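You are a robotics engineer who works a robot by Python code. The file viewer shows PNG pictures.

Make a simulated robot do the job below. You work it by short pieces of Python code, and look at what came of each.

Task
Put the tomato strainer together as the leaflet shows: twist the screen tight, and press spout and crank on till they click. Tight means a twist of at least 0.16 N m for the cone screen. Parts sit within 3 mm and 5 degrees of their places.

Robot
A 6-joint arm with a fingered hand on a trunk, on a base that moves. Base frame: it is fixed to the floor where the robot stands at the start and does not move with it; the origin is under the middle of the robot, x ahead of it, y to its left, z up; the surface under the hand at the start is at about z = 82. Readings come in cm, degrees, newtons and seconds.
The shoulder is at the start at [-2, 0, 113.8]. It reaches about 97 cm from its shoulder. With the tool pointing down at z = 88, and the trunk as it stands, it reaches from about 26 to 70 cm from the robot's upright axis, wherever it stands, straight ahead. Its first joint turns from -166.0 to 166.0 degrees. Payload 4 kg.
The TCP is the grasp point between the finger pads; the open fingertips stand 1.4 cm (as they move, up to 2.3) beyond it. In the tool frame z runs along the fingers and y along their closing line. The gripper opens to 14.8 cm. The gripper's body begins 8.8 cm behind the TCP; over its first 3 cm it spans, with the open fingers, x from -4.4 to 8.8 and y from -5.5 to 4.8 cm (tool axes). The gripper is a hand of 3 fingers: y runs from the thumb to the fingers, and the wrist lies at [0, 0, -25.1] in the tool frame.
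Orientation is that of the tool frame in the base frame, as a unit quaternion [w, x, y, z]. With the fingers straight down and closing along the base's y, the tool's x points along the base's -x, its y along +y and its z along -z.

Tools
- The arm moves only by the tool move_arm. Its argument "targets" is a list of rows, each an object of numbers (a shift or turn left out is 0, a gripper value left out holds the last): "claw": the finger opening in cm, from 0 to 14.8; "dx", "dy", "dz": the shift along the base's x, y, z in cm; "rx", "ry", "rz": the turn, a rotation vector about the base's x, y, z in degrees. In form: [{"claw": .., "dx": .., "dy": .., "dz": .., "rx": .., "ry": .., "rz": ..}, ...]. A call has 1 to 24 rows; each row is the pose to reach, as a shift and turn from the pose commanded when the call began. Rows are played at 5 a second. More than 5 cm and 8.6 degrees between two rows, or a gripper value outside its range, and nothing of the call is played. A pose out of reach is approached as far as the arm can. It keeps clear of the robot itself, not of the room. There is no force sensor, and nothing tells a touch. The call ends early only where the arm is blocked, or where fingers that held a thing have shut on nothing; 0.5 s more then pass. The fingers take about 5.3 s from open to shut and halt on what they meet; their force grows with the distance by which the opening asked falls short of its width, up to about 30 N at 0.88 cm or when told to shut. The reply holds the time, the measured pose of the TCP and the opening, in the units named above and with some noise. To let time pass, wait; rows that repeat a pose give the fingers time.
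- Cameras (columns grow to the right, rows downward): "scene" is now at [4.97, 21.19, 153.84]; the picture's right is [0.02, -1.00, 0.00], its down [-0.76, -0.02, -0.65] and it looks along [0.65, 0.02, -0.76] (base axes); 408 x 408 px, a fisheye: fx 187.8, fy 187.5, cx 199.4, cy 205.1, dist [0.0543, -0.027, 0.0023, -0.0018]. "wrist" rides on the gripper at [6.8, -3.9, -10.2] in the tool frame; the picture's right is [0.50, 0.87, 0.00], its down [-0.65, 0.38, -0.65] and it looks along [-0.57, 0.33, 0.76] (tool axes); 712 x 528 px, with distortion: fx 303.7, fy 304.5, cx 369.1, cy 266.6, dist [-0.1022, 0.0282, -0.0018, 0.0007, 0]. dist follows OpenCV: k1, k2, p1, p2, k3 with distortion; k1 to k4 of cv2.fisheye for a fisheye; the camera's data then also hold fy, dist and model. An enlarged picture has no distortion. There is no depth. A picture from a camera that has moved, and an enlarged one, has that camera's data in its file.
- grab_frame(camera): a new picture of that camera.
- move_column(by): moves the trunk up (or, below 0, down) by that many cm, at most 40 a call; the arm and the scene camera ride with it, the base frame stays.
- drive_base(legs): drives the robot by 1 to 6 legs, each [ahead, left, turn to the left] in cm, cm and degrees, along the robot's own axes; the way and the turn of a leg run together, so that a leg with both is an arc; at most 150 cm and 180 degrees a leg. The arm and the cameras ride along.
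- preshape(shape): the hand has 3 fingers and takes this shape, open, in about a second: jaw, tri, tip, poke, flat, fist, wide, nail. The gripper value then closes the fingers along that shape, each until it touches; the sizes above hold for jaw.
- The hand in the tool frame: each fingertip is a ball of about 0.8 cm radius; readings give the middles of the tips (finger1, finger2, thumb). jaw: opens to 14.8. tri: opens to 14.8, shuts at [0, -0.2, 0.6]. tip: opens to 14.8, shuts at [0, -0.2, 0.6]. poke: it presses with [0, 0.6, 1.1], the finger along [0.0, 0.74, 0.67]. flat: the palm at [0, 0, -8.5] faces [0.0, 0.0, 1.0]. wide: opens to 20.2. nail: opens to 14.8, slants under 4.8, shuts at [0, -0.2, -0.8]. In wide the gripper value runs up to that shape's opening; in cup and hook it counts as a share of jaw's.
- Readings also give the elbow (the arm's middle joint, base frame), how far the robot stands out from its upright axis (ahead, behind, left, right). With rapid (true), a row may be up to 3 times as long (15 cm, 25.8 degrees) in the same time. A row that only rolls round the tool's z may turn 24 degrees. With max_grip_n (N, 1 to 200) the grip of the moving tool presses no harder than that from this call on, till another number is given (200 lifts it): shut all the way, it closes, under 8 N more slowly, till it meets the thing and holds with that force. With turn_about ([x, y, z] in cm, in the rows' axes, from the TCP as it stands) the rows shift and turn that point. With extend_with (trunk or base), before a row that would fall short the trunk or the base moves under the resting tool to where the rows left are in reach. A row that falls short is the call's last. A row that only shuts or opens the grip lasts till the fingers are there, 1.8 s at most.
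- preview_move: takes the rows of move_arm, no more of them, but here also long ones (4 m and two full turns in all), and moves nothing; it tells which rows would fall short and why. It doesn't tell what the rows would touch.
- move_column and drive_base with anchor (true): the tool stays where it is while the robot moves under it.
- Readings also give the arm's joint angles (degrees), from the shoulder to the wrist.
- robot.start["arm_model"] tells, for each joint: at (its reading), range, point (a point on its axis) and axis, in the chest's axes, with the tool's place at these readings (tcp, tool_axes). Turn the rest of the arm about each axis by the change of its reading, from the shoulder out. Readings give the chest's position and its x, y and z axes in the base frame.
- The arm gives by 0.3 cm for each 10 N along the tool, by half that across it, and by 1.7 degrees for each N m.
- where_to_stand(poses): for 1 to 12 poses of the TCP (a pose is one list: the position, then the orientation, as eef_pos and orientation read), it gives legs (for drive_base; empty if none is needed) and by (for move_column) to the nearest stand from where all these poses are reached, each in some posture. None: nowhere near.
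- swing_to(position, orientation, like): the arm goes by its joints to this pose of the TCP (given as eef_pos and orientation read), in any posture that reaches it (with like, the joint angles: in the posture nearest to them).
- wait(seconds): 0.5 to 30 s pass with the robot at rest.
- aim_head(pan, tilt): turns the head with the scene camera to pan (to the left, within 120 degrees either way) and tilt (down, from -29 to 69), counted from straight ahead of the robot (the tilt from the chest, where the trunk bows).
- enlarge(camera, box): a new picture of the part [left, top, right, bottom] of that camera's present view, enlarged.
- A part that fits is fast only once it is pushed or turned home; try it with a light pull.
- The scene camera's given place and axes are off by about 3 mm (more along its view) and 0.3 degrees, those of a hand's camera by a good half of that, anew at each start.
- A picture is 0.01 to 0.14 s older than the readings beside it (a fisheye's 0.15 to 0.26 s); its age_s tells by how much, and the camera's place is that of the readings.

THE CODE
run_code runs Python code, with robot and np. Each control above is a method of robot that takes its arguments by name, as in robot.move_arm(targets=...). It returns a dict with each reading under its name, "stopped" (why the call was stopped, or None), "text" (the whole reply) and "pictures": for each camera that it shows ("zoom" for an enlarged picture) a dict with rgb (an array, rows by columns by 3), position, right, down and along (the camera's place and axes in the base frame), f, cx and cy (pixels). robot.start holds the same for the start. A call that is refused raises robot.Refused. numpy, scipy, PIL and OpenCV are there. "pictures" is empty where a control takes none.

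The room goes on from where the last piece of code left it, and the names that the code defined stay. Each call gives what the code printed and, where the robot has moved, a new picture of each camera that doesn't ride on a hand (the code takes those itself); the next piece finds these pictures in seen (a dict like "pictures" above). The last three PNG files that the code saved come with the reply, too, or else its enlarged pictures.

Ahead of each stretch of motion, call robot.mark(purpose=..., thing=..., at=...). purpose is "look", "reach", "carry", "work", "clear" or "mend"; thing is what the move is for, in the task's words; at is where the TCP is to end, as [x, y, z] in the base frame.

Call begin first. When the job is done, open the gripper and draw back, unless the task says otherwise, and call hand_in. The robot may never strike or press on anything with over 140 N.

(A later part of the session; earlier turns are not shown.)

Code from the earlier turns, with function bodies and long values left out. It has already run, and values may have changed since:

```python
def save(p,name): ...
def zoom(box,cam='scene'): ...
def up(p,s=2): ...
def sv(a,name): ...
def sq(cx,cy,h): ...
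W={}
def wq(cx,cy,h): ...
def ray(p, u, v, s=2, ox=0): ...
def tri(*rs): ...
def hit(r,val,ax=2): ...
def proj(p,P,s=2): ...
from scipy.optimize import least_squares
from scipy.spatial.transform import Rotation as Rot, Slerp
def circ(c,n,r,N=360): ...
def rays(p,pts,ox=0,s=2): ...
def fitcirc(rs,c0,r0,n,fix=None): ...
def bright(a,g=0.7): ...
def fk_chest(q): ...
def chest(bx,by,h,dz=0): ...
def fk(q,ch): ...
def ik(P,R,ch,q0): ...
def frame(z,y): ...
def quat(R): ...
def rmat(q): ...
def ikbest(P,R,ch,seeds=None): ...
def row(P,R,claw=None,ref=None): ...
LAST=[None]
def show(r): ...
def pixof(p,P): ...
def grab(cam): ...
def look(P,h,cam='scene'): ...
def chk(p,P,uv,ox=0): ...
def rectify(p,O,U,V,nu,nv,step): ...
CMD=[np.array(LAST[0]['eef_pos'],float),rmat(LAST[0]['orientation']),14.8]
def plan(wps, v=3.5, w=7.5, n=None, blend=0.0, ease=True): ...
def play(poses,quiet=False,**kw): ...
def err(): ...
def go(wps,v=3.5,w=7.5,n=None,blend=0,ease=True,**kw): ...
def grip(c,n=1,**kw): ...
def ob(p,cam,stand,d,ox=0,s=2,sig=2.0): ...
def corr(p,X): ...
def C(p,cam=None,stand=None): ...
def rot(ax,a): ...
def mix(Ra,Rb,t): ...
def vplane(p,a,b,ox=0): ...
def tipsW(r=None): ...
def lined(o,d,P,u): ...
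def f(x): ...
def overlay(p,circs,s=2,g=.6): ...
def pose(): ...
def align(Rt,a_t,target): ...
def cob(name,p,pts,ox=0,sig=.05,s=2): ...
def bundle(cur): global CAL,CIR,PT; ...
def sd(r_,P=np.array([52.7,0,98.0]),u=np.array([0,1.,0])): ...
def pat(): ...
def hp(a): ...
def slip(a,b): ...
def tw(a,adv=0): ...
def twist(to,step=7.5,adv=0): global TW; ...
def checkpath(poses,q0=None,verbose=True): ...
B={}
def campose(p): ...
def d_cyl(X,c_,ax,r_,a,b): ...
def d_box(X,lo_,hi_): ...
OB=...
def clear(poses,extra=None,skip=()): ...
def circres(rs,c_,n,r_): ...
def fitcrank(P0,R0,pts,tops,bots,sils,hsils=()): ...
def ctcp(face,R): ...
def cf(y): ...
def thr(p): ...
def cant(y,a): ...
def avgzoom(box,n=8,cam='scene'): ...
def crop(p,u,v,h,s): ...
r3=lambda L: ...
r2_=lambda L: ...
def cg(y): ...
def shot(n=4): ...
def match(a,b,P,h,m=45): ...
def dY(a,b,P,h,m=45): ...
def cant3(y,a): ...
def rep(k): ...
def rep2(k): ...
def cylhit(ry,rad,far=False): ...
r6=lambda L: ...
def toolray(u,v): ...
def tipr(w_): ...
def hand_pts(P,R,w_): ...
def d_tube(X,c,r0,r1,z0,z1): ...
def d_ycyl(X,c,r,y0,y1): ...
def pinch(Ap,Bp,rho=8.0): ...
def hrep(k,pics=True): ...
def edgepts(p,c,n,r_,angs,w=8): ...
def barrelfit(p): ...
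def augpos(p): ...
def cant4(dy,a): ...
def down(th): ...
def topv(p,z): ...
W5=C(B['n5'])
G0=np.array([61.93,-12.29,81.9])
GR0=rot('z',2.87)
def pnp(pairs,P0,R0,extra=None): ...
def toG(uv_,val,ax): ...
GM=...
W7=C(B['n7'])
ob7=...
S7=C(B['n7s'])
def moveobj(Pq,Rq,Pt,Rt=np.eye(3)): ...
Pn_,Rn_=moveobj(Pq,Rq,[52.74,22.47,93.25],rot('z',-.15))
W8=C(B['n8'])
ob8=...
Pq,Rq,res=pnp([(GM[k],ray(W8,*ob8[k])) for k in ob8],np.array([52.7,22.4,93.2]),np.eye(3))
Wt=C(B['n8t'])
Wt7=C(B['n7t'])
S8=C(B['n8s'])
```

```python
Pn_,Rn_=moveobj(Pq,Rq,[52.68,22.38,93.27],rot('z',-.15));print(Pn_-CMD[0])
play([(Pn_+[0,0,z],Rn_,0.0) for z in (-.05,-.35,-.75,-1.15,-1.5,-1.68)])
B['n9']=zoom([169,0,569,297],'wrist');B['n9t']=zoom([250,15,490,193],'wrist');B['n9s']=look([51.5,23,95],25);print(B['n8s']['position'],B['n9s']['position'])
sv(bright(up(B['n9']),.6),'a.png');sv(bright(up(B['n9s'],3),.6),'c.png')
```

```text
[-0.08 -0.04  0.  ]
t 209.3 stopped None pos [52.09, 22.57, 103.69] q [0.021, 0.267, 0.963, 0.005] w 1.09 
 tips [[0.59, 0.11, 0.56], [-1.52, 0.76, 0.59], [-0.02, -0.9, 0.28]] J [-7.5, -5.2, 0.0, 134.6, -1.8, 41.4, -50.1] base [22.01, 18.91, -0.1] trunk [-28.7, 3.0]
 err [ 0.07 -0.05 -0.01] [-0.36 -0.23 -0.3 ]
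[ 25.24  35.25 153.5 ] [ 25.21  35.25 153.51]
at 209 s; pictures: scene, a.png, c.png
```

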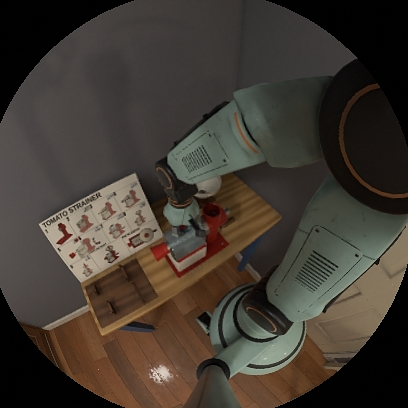

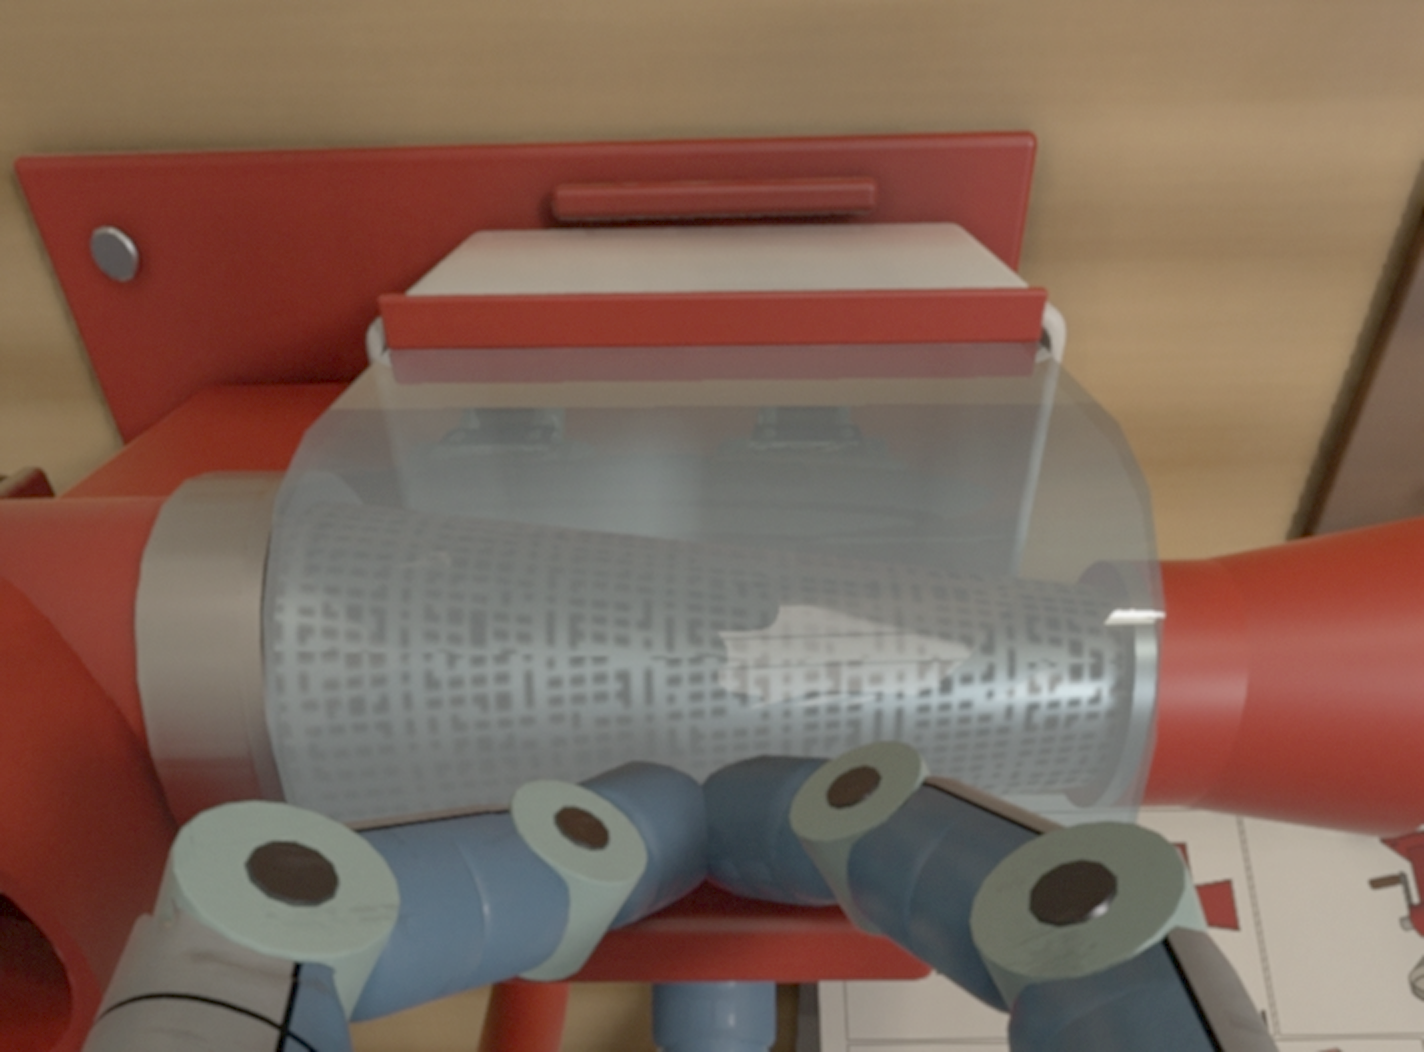

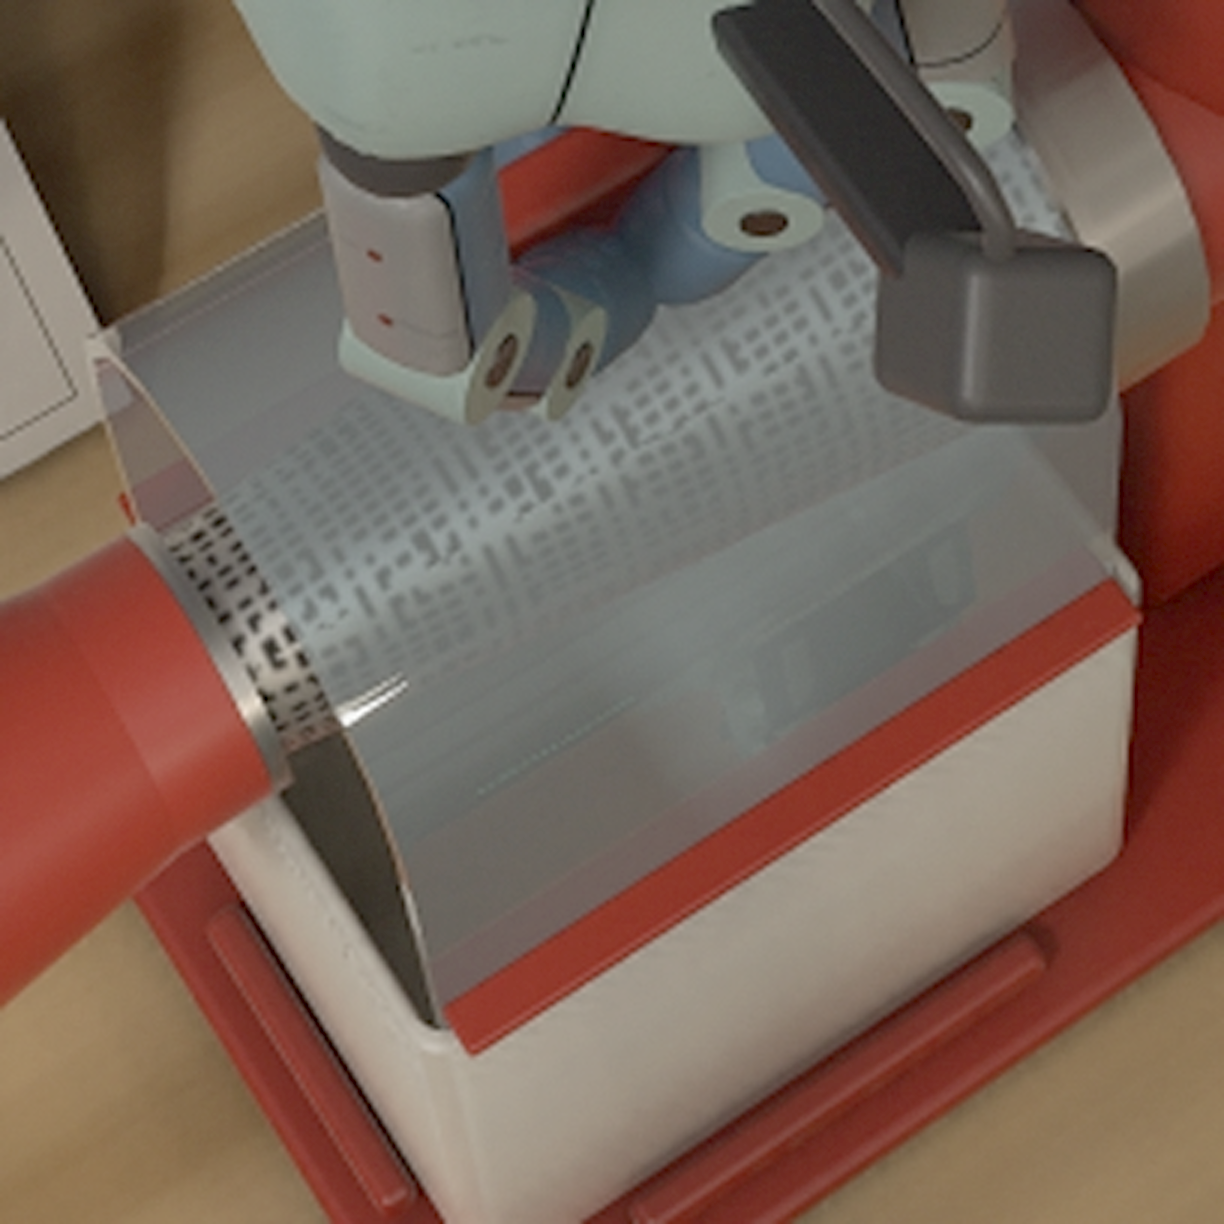

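```python
RHo=down(35);PHo=np.array([73.75,-0.66,94.0])
robot.mark(purpose='clear',thing='guard',at=[float(x) for x in CMD[0]+[0,0,4]])
grip(3.4)
P0_=CMD[0].copy();R0_=CMD[1].copy()
ps=plan([(P0_+[0,0,3.2],R0_,4.2),([59,16,108.5],mix(R0_,RHo,.35),6.5),(PHo+[0,0,10.5],RHo,10.0),(PHo+[0,0,6.0],RHo,11.0)],v=3.0,blend=1.0)
OB['guard']=lambda X:np.minimum(d_ycyl(X,(52.7,97.9),4.6,16.5,28.4),d_box(X,[52.2,19.5,102],[53.2,25.4,104.4]))
clear(ps[1:])
robot.mark(purpose='reach',thing='hopper',at=[float(x) for x in PHo])
play(ps)
LAST[0]=robot.preshape(shape='wide');show(LAST[0]);CMD[2]=20.2
B['o1']=grab('wrist');B['o1s']=look([73.75,-.66,91],24);B['o1g']=look([52.7,22.5,97],27)
sv(bright(up(B['o1']),.6),'a.png');sv(bright(up(B['o1s'],3),.6),'b.png');sv(bright(up(B['o1g'],3),.6),'c.png')
```

```text
t 210.6 stopped None pos [52.14, 22.54, 103.85] q [0.019, 0.268, 0.963, 0.005] w 3.53 
 tips [[2.33, 1.28, 0.62], [-2.18, 1.36, 0.65], [-0.05, -2.49, 0.58]] J [-7.5, -5.1, 0.0, 134.7, -1.8, 41.3, -50.2] base [22.01, 18.91, -0.1] trunk [-28.7, 3.0]
 err [ 0.12 -0.08  0.15] [-0.3  -0.01 -0.41]
{'spout': (4.3, 0), 'barrel': (4.8, 1), 'throat': (2.2, 3), 'plunger': (5.9, 8), 'hopper': (3.5, 14), 'guard': (0.9, 0), 'wallB': (4.8, 14)}
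t 214.4 stopped None pos [73.82, -0.84, 99.96] q [-0.001, 0.462, 0.887, -0.001] w 10.71 
 tips [[5.35, 3.28, 0.58], [-5.44, 3.09, 0.6], [-0.02, -6.33, 0.6]] J [20.4, 32.4, 0.0, 84.3, 2.8, 57.2, -56.6] base [22.01, 18.91, -0.1] trunk [-28.7, 3.0]
 err [ 0.07 -0.18 -0.04] [-0.05  0.15 -0.03]
t 215.3 stopped None pos [73.82, -0.83, 99.99] q [-0.001, 0.462, 0.887, -0.001] w 19.06 
 tips [[9.4, 5.31, -0.98], [-9.54, 5.36, -1.11], [-0.06, -10.93, -1.1]] J [20.4, 32.3, 0.0, 84.3, 2.8, 57.2, -56.6] base [22.01, 18.91, -0.1] trunk [-28.7, 3.0]
at 215 s; pictures: scene, a.png, b.png, c.png
```

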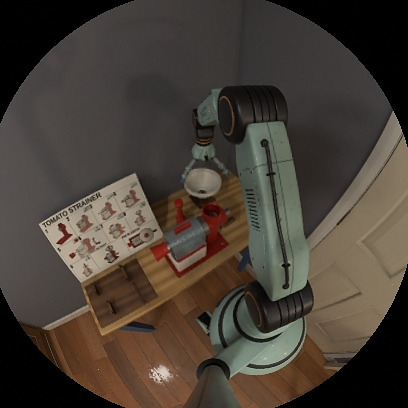

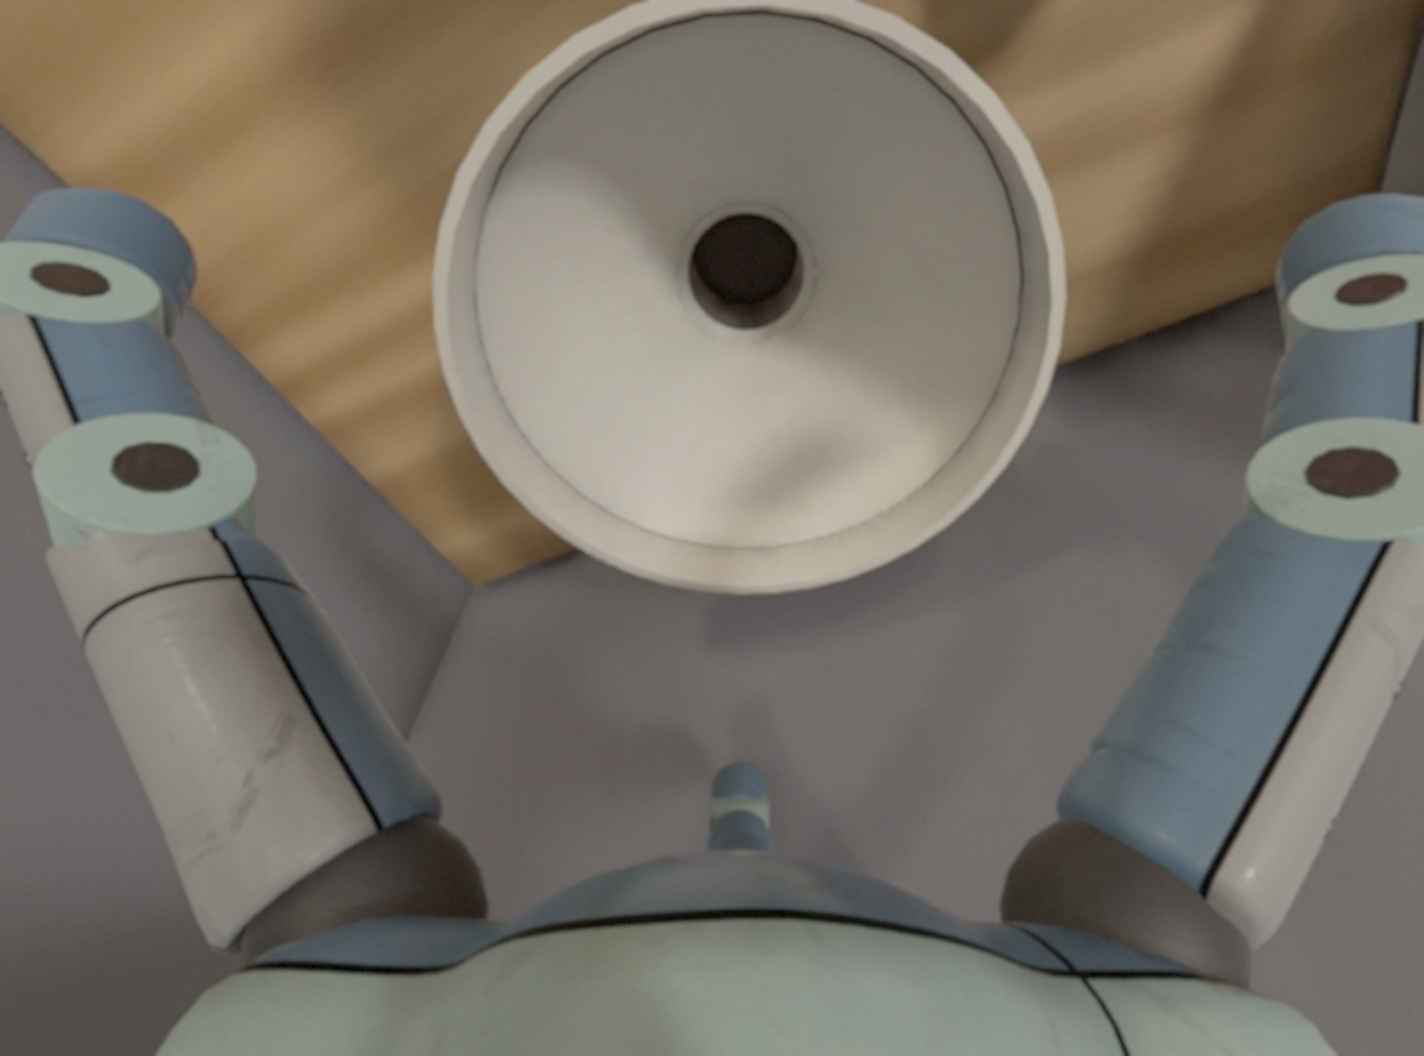

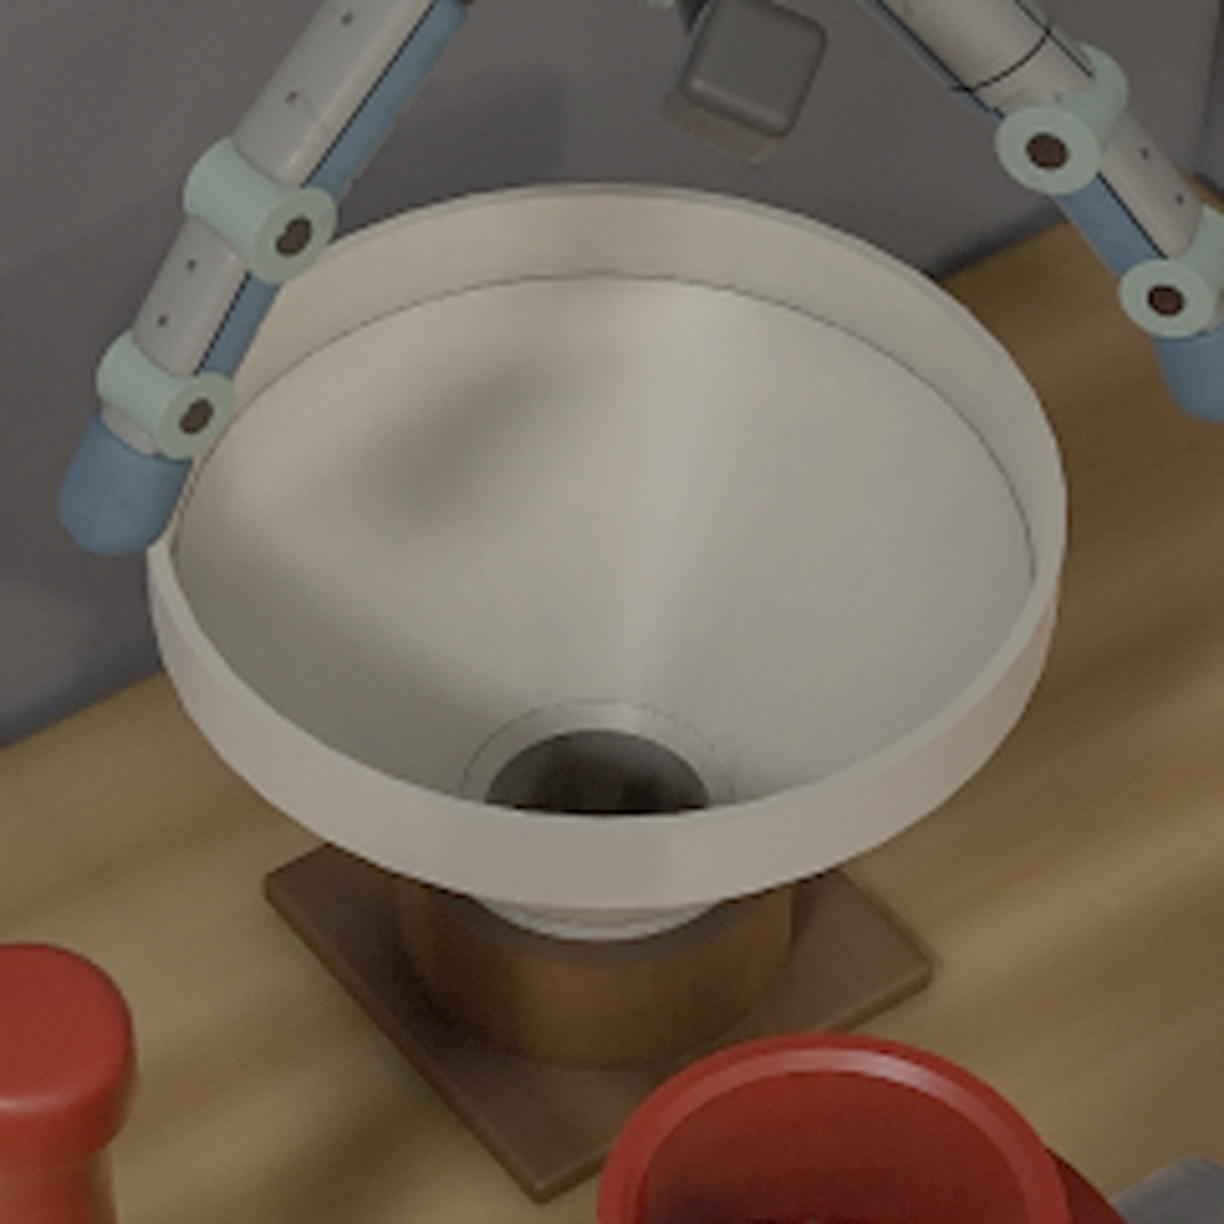

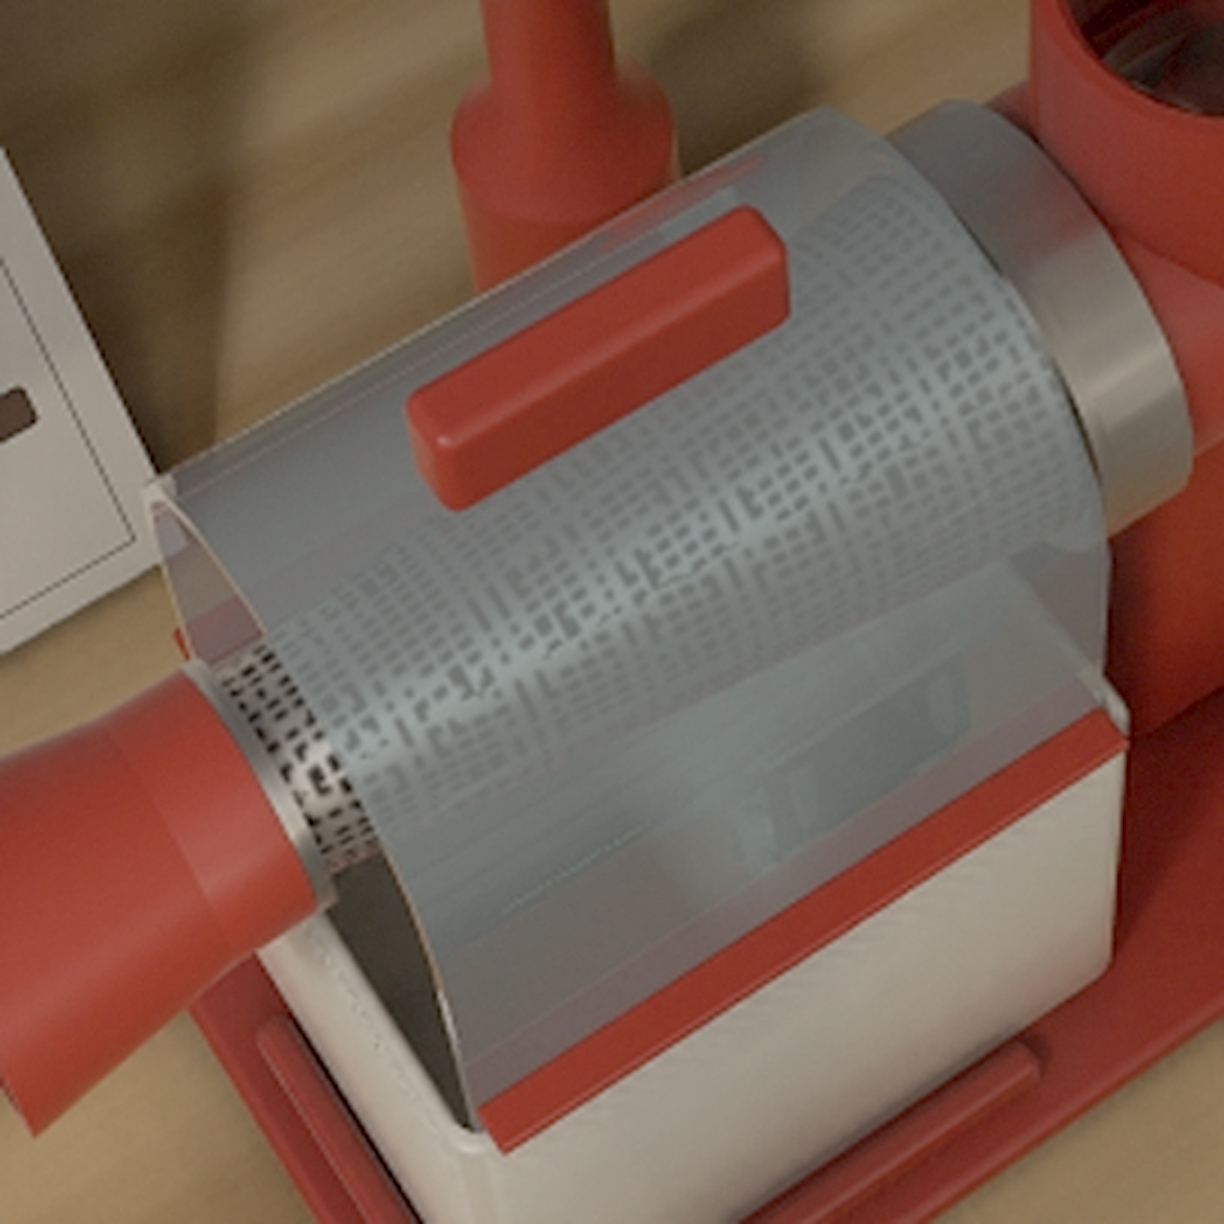

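```python
Sg=C(B['o1g']);g3_=lambda a_,b_,z_:hit(ray(Sg,a_,b_,s=3),z_)
print('handle',[g3_(*uv_,104.3) for uv_ in ((446,441),(783,243),(407,400),(748,203))])
print('strips',[g3_(*uv_,92.97) for uv_ in ((479,1108),(1100,706),(504,1150),(1130,741),(172,633))])
So=C(B['o1s']);Wo=C(B['o1'])
rs=lambda L:[ray(So,a_,b_,s=3) for a_,b_ in L];rw=lambda L:[ray(Wo,a_,b_) for a_,b_ in L]
rimW=[(433,300),(453,180),(520,80),(620,12),(900,18),(990,85),(1050,190),(1068,300),(1040,410),(960,520),(860,580),(750,595),(640,580),(540,520),(460,415)]
print('rim',fitcirc(rw(rimW)+rs([(600,182),(800,215),(960,305),(1050,430),(1068,510),(400,215),(147,560)]),[73.75,-.66,95.05],8.47,[0,0,1]),fitcirc(rw(rimW),[73.75,-.66,95.05],8.47,[0,0,1],fix=[3]))
holeW=[(689,270),(705,230),(745,213),(788,230),(804,272),(788,311),(747,328),(705,311)]
print('hole top',fitcirc(rw(holeW)+rs([(487,795),(520,752),(597,729),(670,752),(707,798)]),[73.75,-.66,86],2.2,[0,0,1]))
print('hole bottom',fitcirc(rw([(694,250),(705,285),(745,304),(785,286),(797,252)]),[73.75,-.66,84],2.2,[0,0,1],fix=[3]))
print(pose()[0])
```

```text
handle [array([ 52.51,  25.1 , 104.3 ]), array([ 52.54,  19.38, 104.3 ]), array([ 53.4 ,  25.21, 104.3 ]), array([ 53.42,  19.42, 104.3 ])]
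strips [array([48.31, 28.28, 92.97]), array([48.28, 16.37, 92.97]), array([47.52, 28.31, 92.97]), array([47.49, 16.34, 92.97]), array([58.27, 28.31, 92.97])]
rim (array([73.65, -0.45, 95.11,  8.51]), 0.133) (array([73.63, -0.44, 95.22,  8.47]), 0.101)
hole top (array([73.51, -0.41, 86.28,  2.23]), 0.029)
hole bottom (array([73.53, -0.46, 83.43,  2.2 ]), 0.02)
[73.82 -0.83 99.99]
at 215 s; pictures: none, as the robot has not moved
```

```python
W9=C(B['n9'])
ob9={'so-':(378,296),'so+':(1048,288),'si-':(388,348),'si+':(1040,341),'a-':(275,497),'a+':(1149,483),'b-':(264,607),'b+':(1163,600),'h-':(505,982),'h+':(930,978)}
Pq,Rq,res=pnp([(GM[k],ray(W9,*ob9[k])) for k in ob9],np.array([52.7,22.4,91.5]),np.eye(3));print(Pq,np.degrees(Rot.from_matrix(Rq).as_rotvec()),res)
def axfit(L):
    so=least_squares(lambda x:[lined(o,d,np.array([x[0],0,x[1]]),np.array([0,1.,0]))[0]-(r_ or x[2]) for (o,d),r_ in L],[52.6,98,2]);return so.x,so.fun
Sg3=lambda a_,b_:ray(Sg,a_,b_,s=3)
print('axis wrist+scene',axfit([(ray(W9,1190,560),None),(ray(W9,1170,806),None),(Sg3(150,690),None),(Sg3(290,922),None),(ray(W9,100,497),3.35)]))
g=grab('scene')
def az_(P,h,n=8):
    uu,vv=pixof(g,P)[0];return C(avgzoom([uu-h,vv-h,uu+h,vv+h],n))
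T1=az_([50,26,86],16);T2=az_([52.7,27,99],18);T3=az_([52.7,15,101],18)
sv(bright(rectify(T1,[56,31.5,82.7],[0,-1,0],[-1,0,0],1200,1050,.01),.55),'a.png')
sv(bright(np.hstack([rectify(T2,[60,35,98.05],[0,-1,0],[-1,0,0],800,900,.016),rectify(T3,[60,35-12.8,98.05],[0,-1,0],[-1,0,0],800,900,.016)]),.6),'b.png')
```

```text
[52.83 22.39 91.73] [-0.05 -0.28 -0.51] 0.037
axis wrist+scene (array([52.52, 98.21,  2.03]), array([ 0.01,  0.05, -0.07,  0.02, -0.04]))
at 215 s; pictures: a.png, b.png
```

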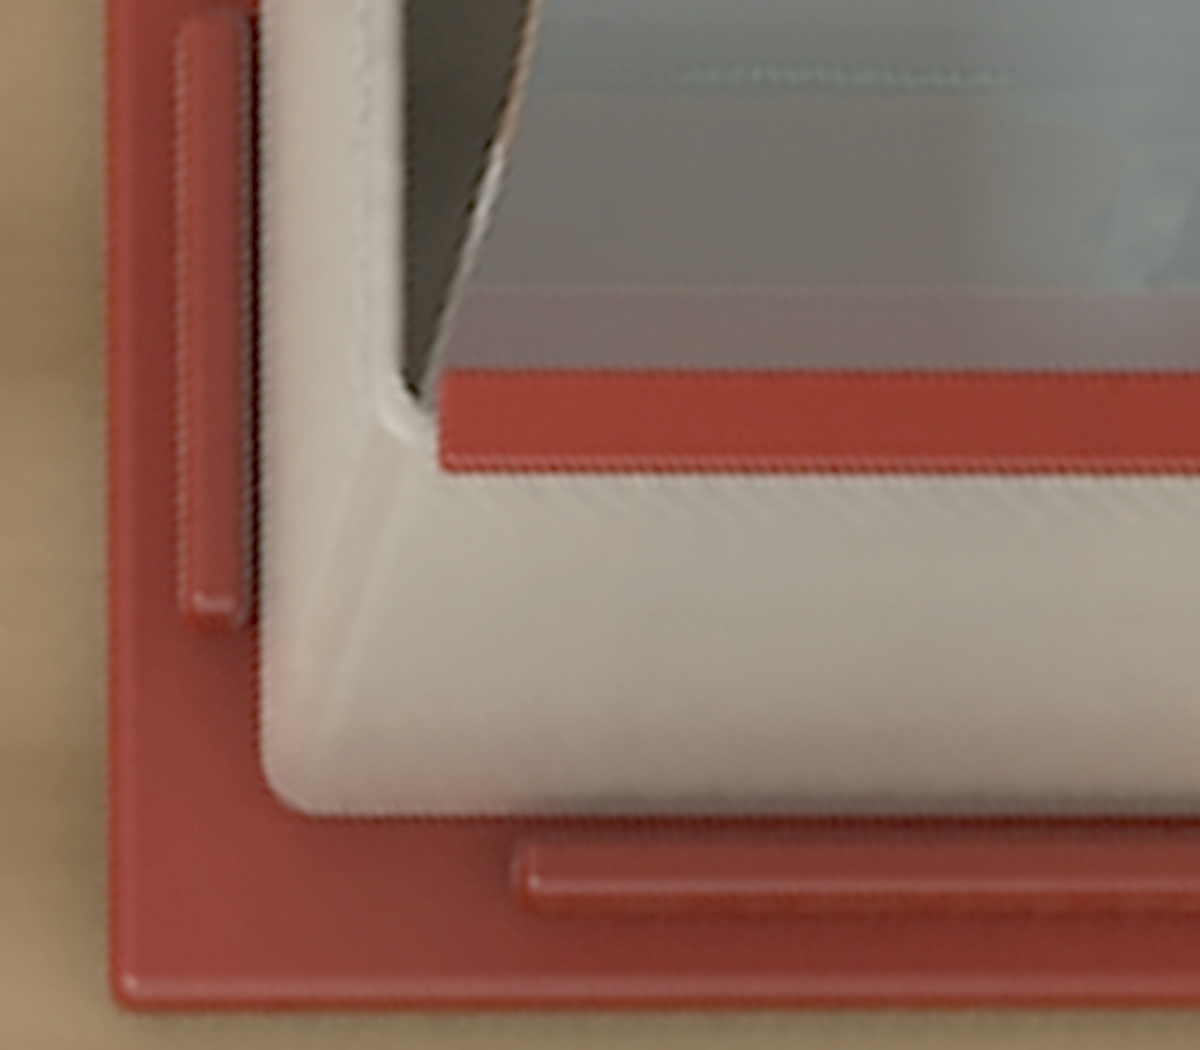

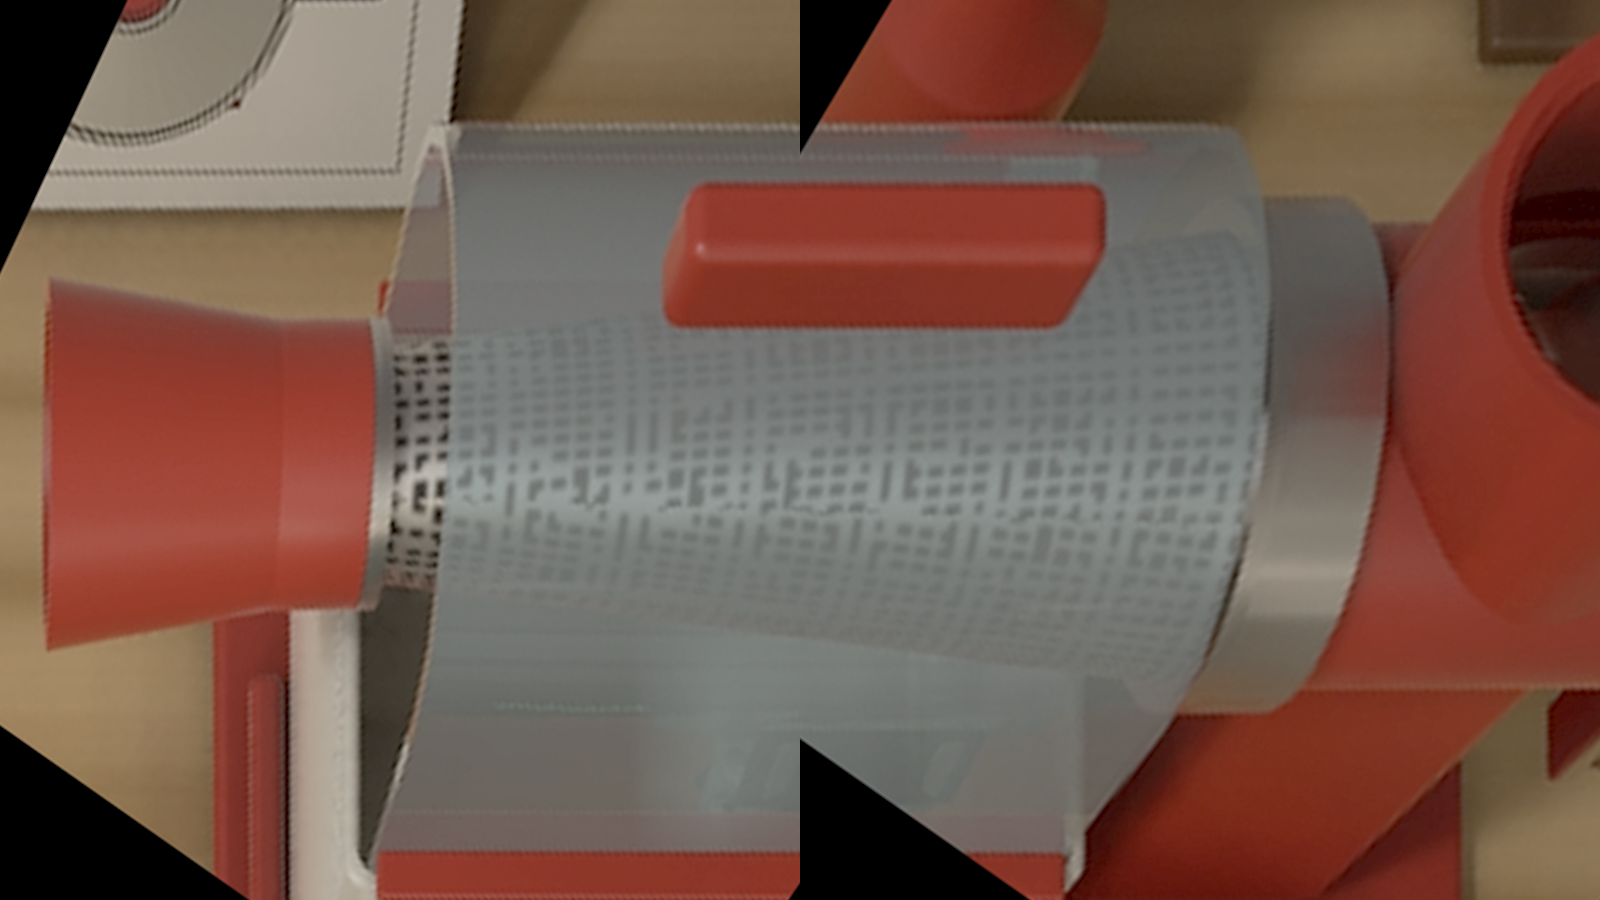

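```python
Wb=C(W['body'],stand=W['body'].get('stand',0))
pc=[hit(ray(Wb,*uv_),82.7) for uv_ in ((551,55),(1187,457),(972,713),(396,414))];print(pc,np.linalg.norm(pc[0]-pc[3]),np.linalg.norm(pc[1]-pc[2]),np.linalg.norm(pc[0]-pc[1]))
sv(bright(rectify(Wb,[pc[2][0]+.7,pc[2][1]+.7,82.7],[0,-1,0],[-1,0,0],1350,740,.02),.6),'a.png')
print('plate',hit(ray(W9,15,158),82.7),hit(ray(W9,1037,131),82.7),hit(ray(W9,715,140),82.7))
print('rib',hit(ray(W9,715,181),82.7),hit(ray(W9,715,216),83.5),'tub',hit(ray(W9,715,226),82.7),'strip inner',hit(ray(W9,388,348),93.05),hit(ray(W9,1040,341),93.05))
Wt=C(B['n9t']);sv(bright(up(Wt),.6),'b.png')
```

```text
[array([46.14,  5.1 , 82.7 ]), array([46.21, 30.29, 82.7 ]), array([59.05, 30.2 , 82.7 ]), array([58.97,  5.06, 82.7 ])] 12.821212222252168 12.837790773350614 25.194566108543537
plate [46.05  5.12 82.7 ] [46.03 30.35 82.7 ] [46.05 22.5  82.7 ]
rib [46.85 22.48 82.7 ] [47.46 22.47 83.5 ] tub [47.76 22.46 82.7 ] strip inner [48.2  16.45 93.05] [48.32 28.46 93.05]
at 215 s; pictures: a.png, b.png
```

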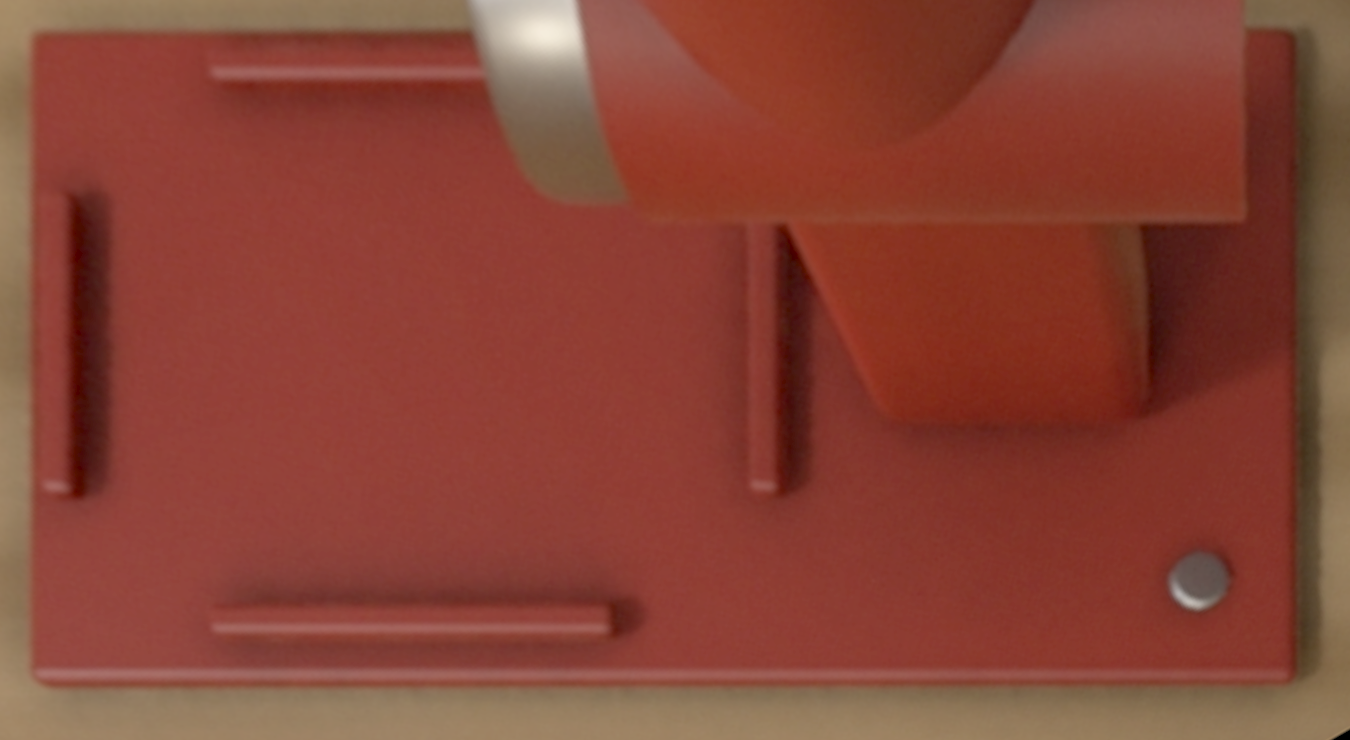

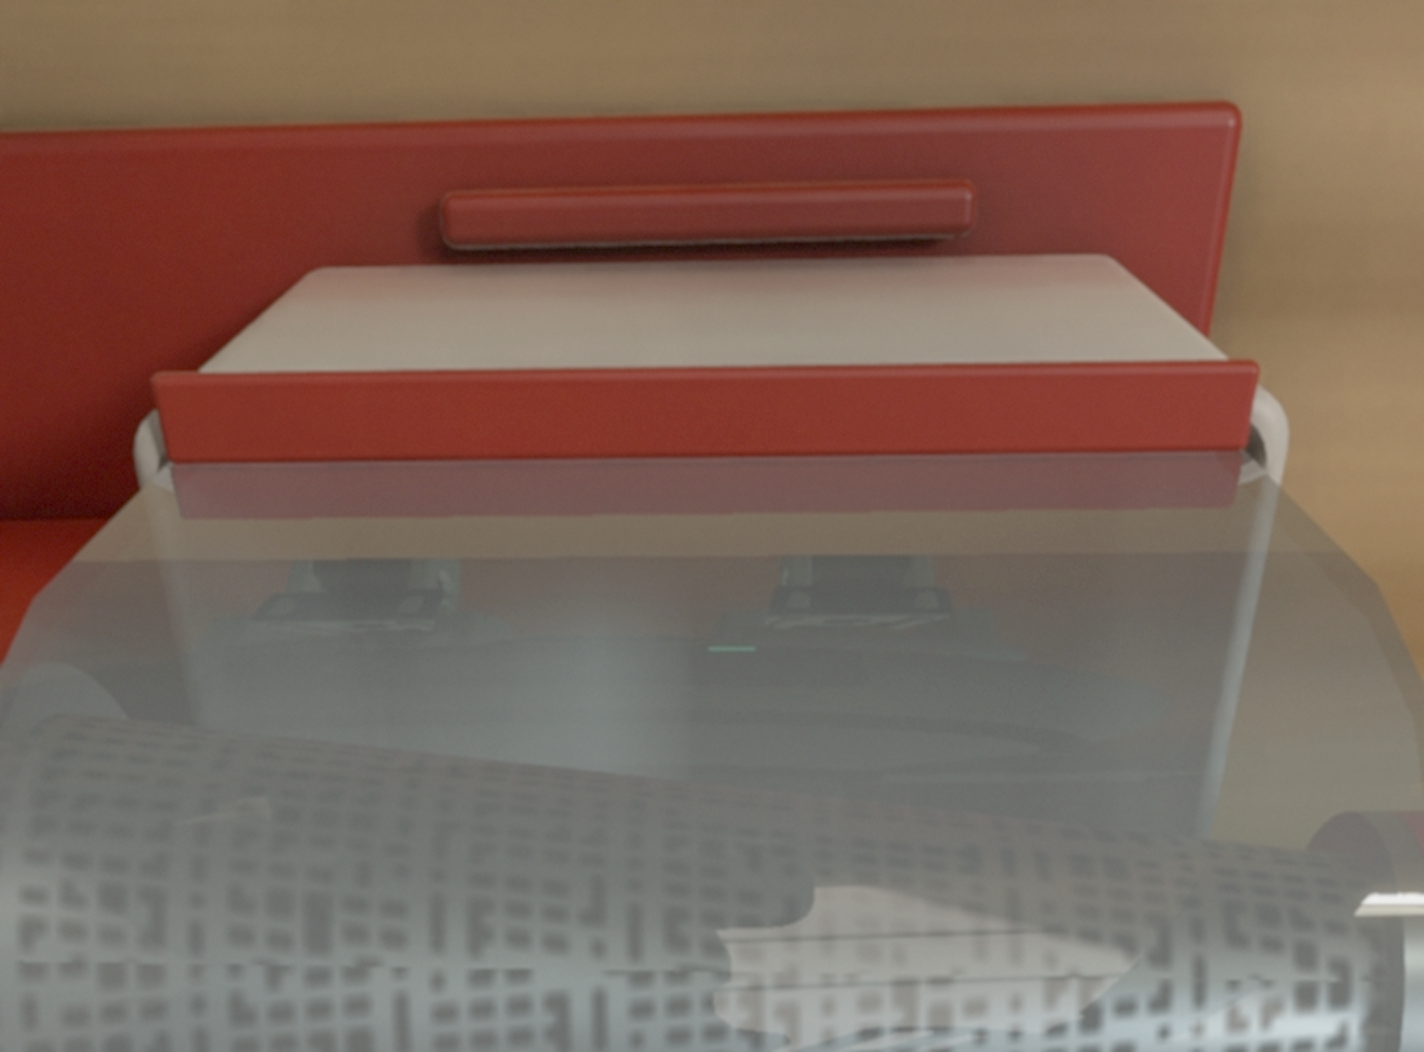

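```python
_hp=hand_pts
def hand_pts(P,R,w_):
    if LAST[0]['shape']!='wide': return _hp(P,R,w_)
    ch=np.array([[10.9,-1.05],[9.9,-3.1],[7.9,-5.7],[3.8,-9.0]]);rd=[.9,1.1,1.25,1.2];pts=[]
    for a in np.radians([30,150,270]):
        u=np.array([np.cos(a),np.sin(a),0])
        for t in (0,.5,1,1.5,2,2.33,2.66,3): pts.append((u*np.interp(t,range(4),ch[:,0])+[0,0,np.interp(t,range(4),ch[:,1])],np.interp(t,range(4),rd)))
    pts+=[(np.array([0,0,-12.5]),4.3),(np.array([0,0,-17]),3.5),(np.array([0,0,-20.5]),4),(np.array([0,0,-25.1]),4.3),(np.array([7.4,-4.25,-10.9]),1.9)]
    return np.array([P+R@p for p,_ in pts]),np.array([x for _,x in pts])
RN=down(85);ft=np.array([9.44,5.4,-1.05])
def nud(x,z=97.2): return np.array([x,22.4,z])-RN@ft
ps=plan([(PHo+[-1,4,7.2],mix(RHo,RN,.25)),(nud(59.6,102.2),RN),(nud(59.3),RN),(nud(58.6),RN)],v=2.6,blend=.8)+[(nud(x),RN,20.2) for x in (58.35,58.15,58.05,58.03)]
clear(ps[:-4])
robot.mark(purpose='mend',thing='guard',at=[float(x) for x in nud(58.0)])
play(ps)
print(tipsW())
def gshift():
    global T4
    T4=az_([52.7,27,99],18);ref,_=match(T2,T4,[50.3,34.0,99.1],14,8);out=[]
    for P_ in ([52.5,25.1,104.3],[47.6,28.3,93.0]):
        d,sc=match(T2,T4,P_,8 if P_[2]<100 else 14,14);q=proj(T2,np.array([P_,np.add(P_,[1,0,0]),np.add(P_,[0,1,0])],float),s=1)
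        out.append((np.linalg.solve(np.stack([q[1]-q[0],q[2]-q[0]],1),d-ref),round(float(sc),2)))
    print(ref,out)
gshift();sv(np.hstack([bright(up(T2),.6),bright(up(T4),.6)]),'a.png')
```

```text
{'spout': (2.3, 10), 'barrel': (5.8, 10), 'throat': (2.9, 10), 'tub': (3.5, 10), 'plunger': (1.9, 3), 'hopper': (1.3, 10), 'guard': (0.4, 10), 'wallB': (1.6, 0), 'leaf': (4.1, 10)}
t 218.6 stopped None pos [67.16, 16.17, 96.14] q [0.001, 0.045, 0.999, -0.001] w 20.19 
 tips [[9.52, 5.42, -1.2], [-9.59, 5.47, -1.21], [0.02, -10.88, -1.41]] J [3.1, 22.4, 0.0, 109.6, 0.4, 41.0, -88.1] base [22.01, 18.91, -0.1] trunk [-28.7, 3.0]
 err [ 0.2  -0.03 -0.01] [-0.12 -0.11 -0.16]
[[58.16 22.43 97.31]
 [77.2  20.76 97.36]
 [66.16  5.34 97.57]]
[ 0.17 -0.22] [(array([-0.1 ,  0.01]), 0.99), (array([-0.1, -0. ]), 0.99)]
at 219 s; pictures: scene, a.png
```

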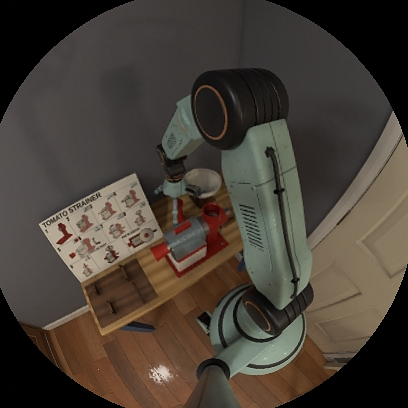

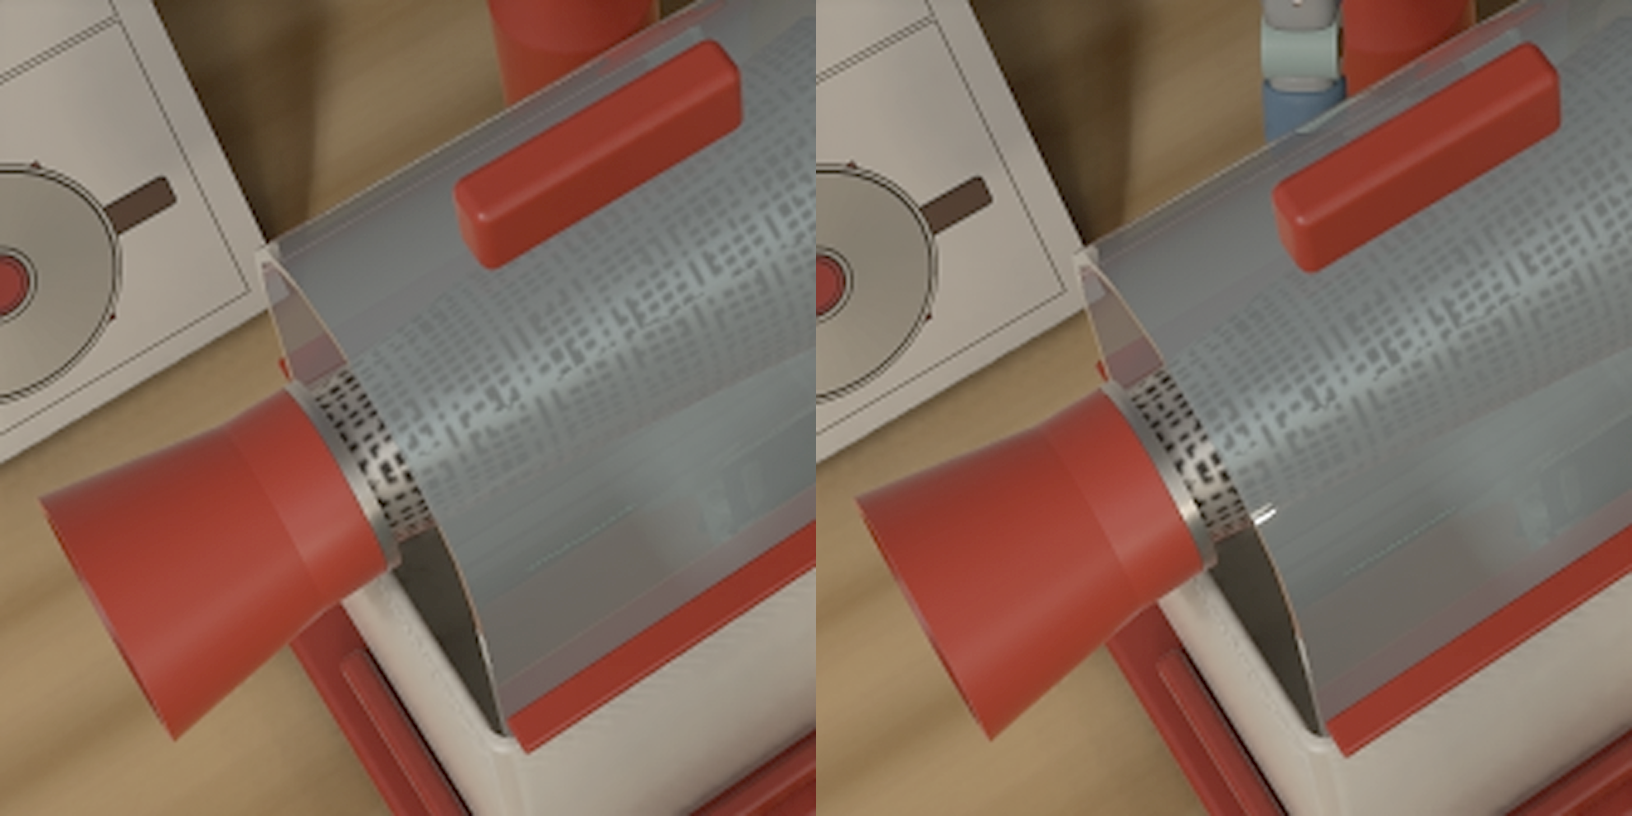

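```python
play([(nud(57.94),RN,20.2)],quiet=True)
PHo=np.array([73.6,-0.36,94.3]);RHo=down(90)
ps=plan([(nud(59.0,97.6),RN),(nud(59.8,102.0),RN),(PHo+[-.5,1.5,6.3],RHo),(PHo+[0,0,3.5],RHo,20.2),(PHo,RHo,19.0)],v=2.6,blend=.8)
clear(ps[1:-2]);clear(ps[-2:])
robot.mark(purpose='reach',thing='hopper',at=[float(x) for x in PHo])
play(ps)
print(tipsW());gshift()
B['o2']=grab('wrist');B['o2s']=look([73.75,-.66,92],28)
sv(overlay(C(B['o2']),[([73.63,-.45,95.1],[0,0,1],8.5),([73.51,-.41,86.28],[0,0,1],2.23)]),'a.png');sv(bright(up(B['o2s'],3),.6),'b.png')
```

```text
{'spout': (3.4, 0), 'barrel': (5.2, 3), 'throat': (5.5, 0), 'plunger': (2.4, 4), 'hopper': (2.5, 9), 'guard': (1.6, 0), 'wallB': (2.2, 9), 'leaf': (4.1, 0)}
{'hopper': (1.0, 1), 'wallB': (2.2, 1)}
t 222.2 stopped None pos [73.68, -0.48, 94.21] q [0.0, 0.003, 1.0, 0.0] w 18.57 
 tips [[8.72, 5.01, -0.59], [-8.55, 4.88, -0.54], [-0.03, -10.08, -0.77]] J [19.9, 36.4, 0.0, 87.5, 3.0, 49.8, -111.4] base [22.01, 18.9, -0.1] trunk [-28.7, 3.0]
 err [ 0.08 -0.12 -0.09] [ 0.    0.   -0.34]
[[ 64.99   4.58  94.8 ]
 [ 82.26   4.35  94.75]
 [ 73.65 -10.56  94.98]]
[ 0.11 -0.09] [(array([-0.4 ,  0.01]), 0.99), (array([-0.41, -0.01]), 0.98)]
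at 222 s; pictures: scene, a.png, b.png
```

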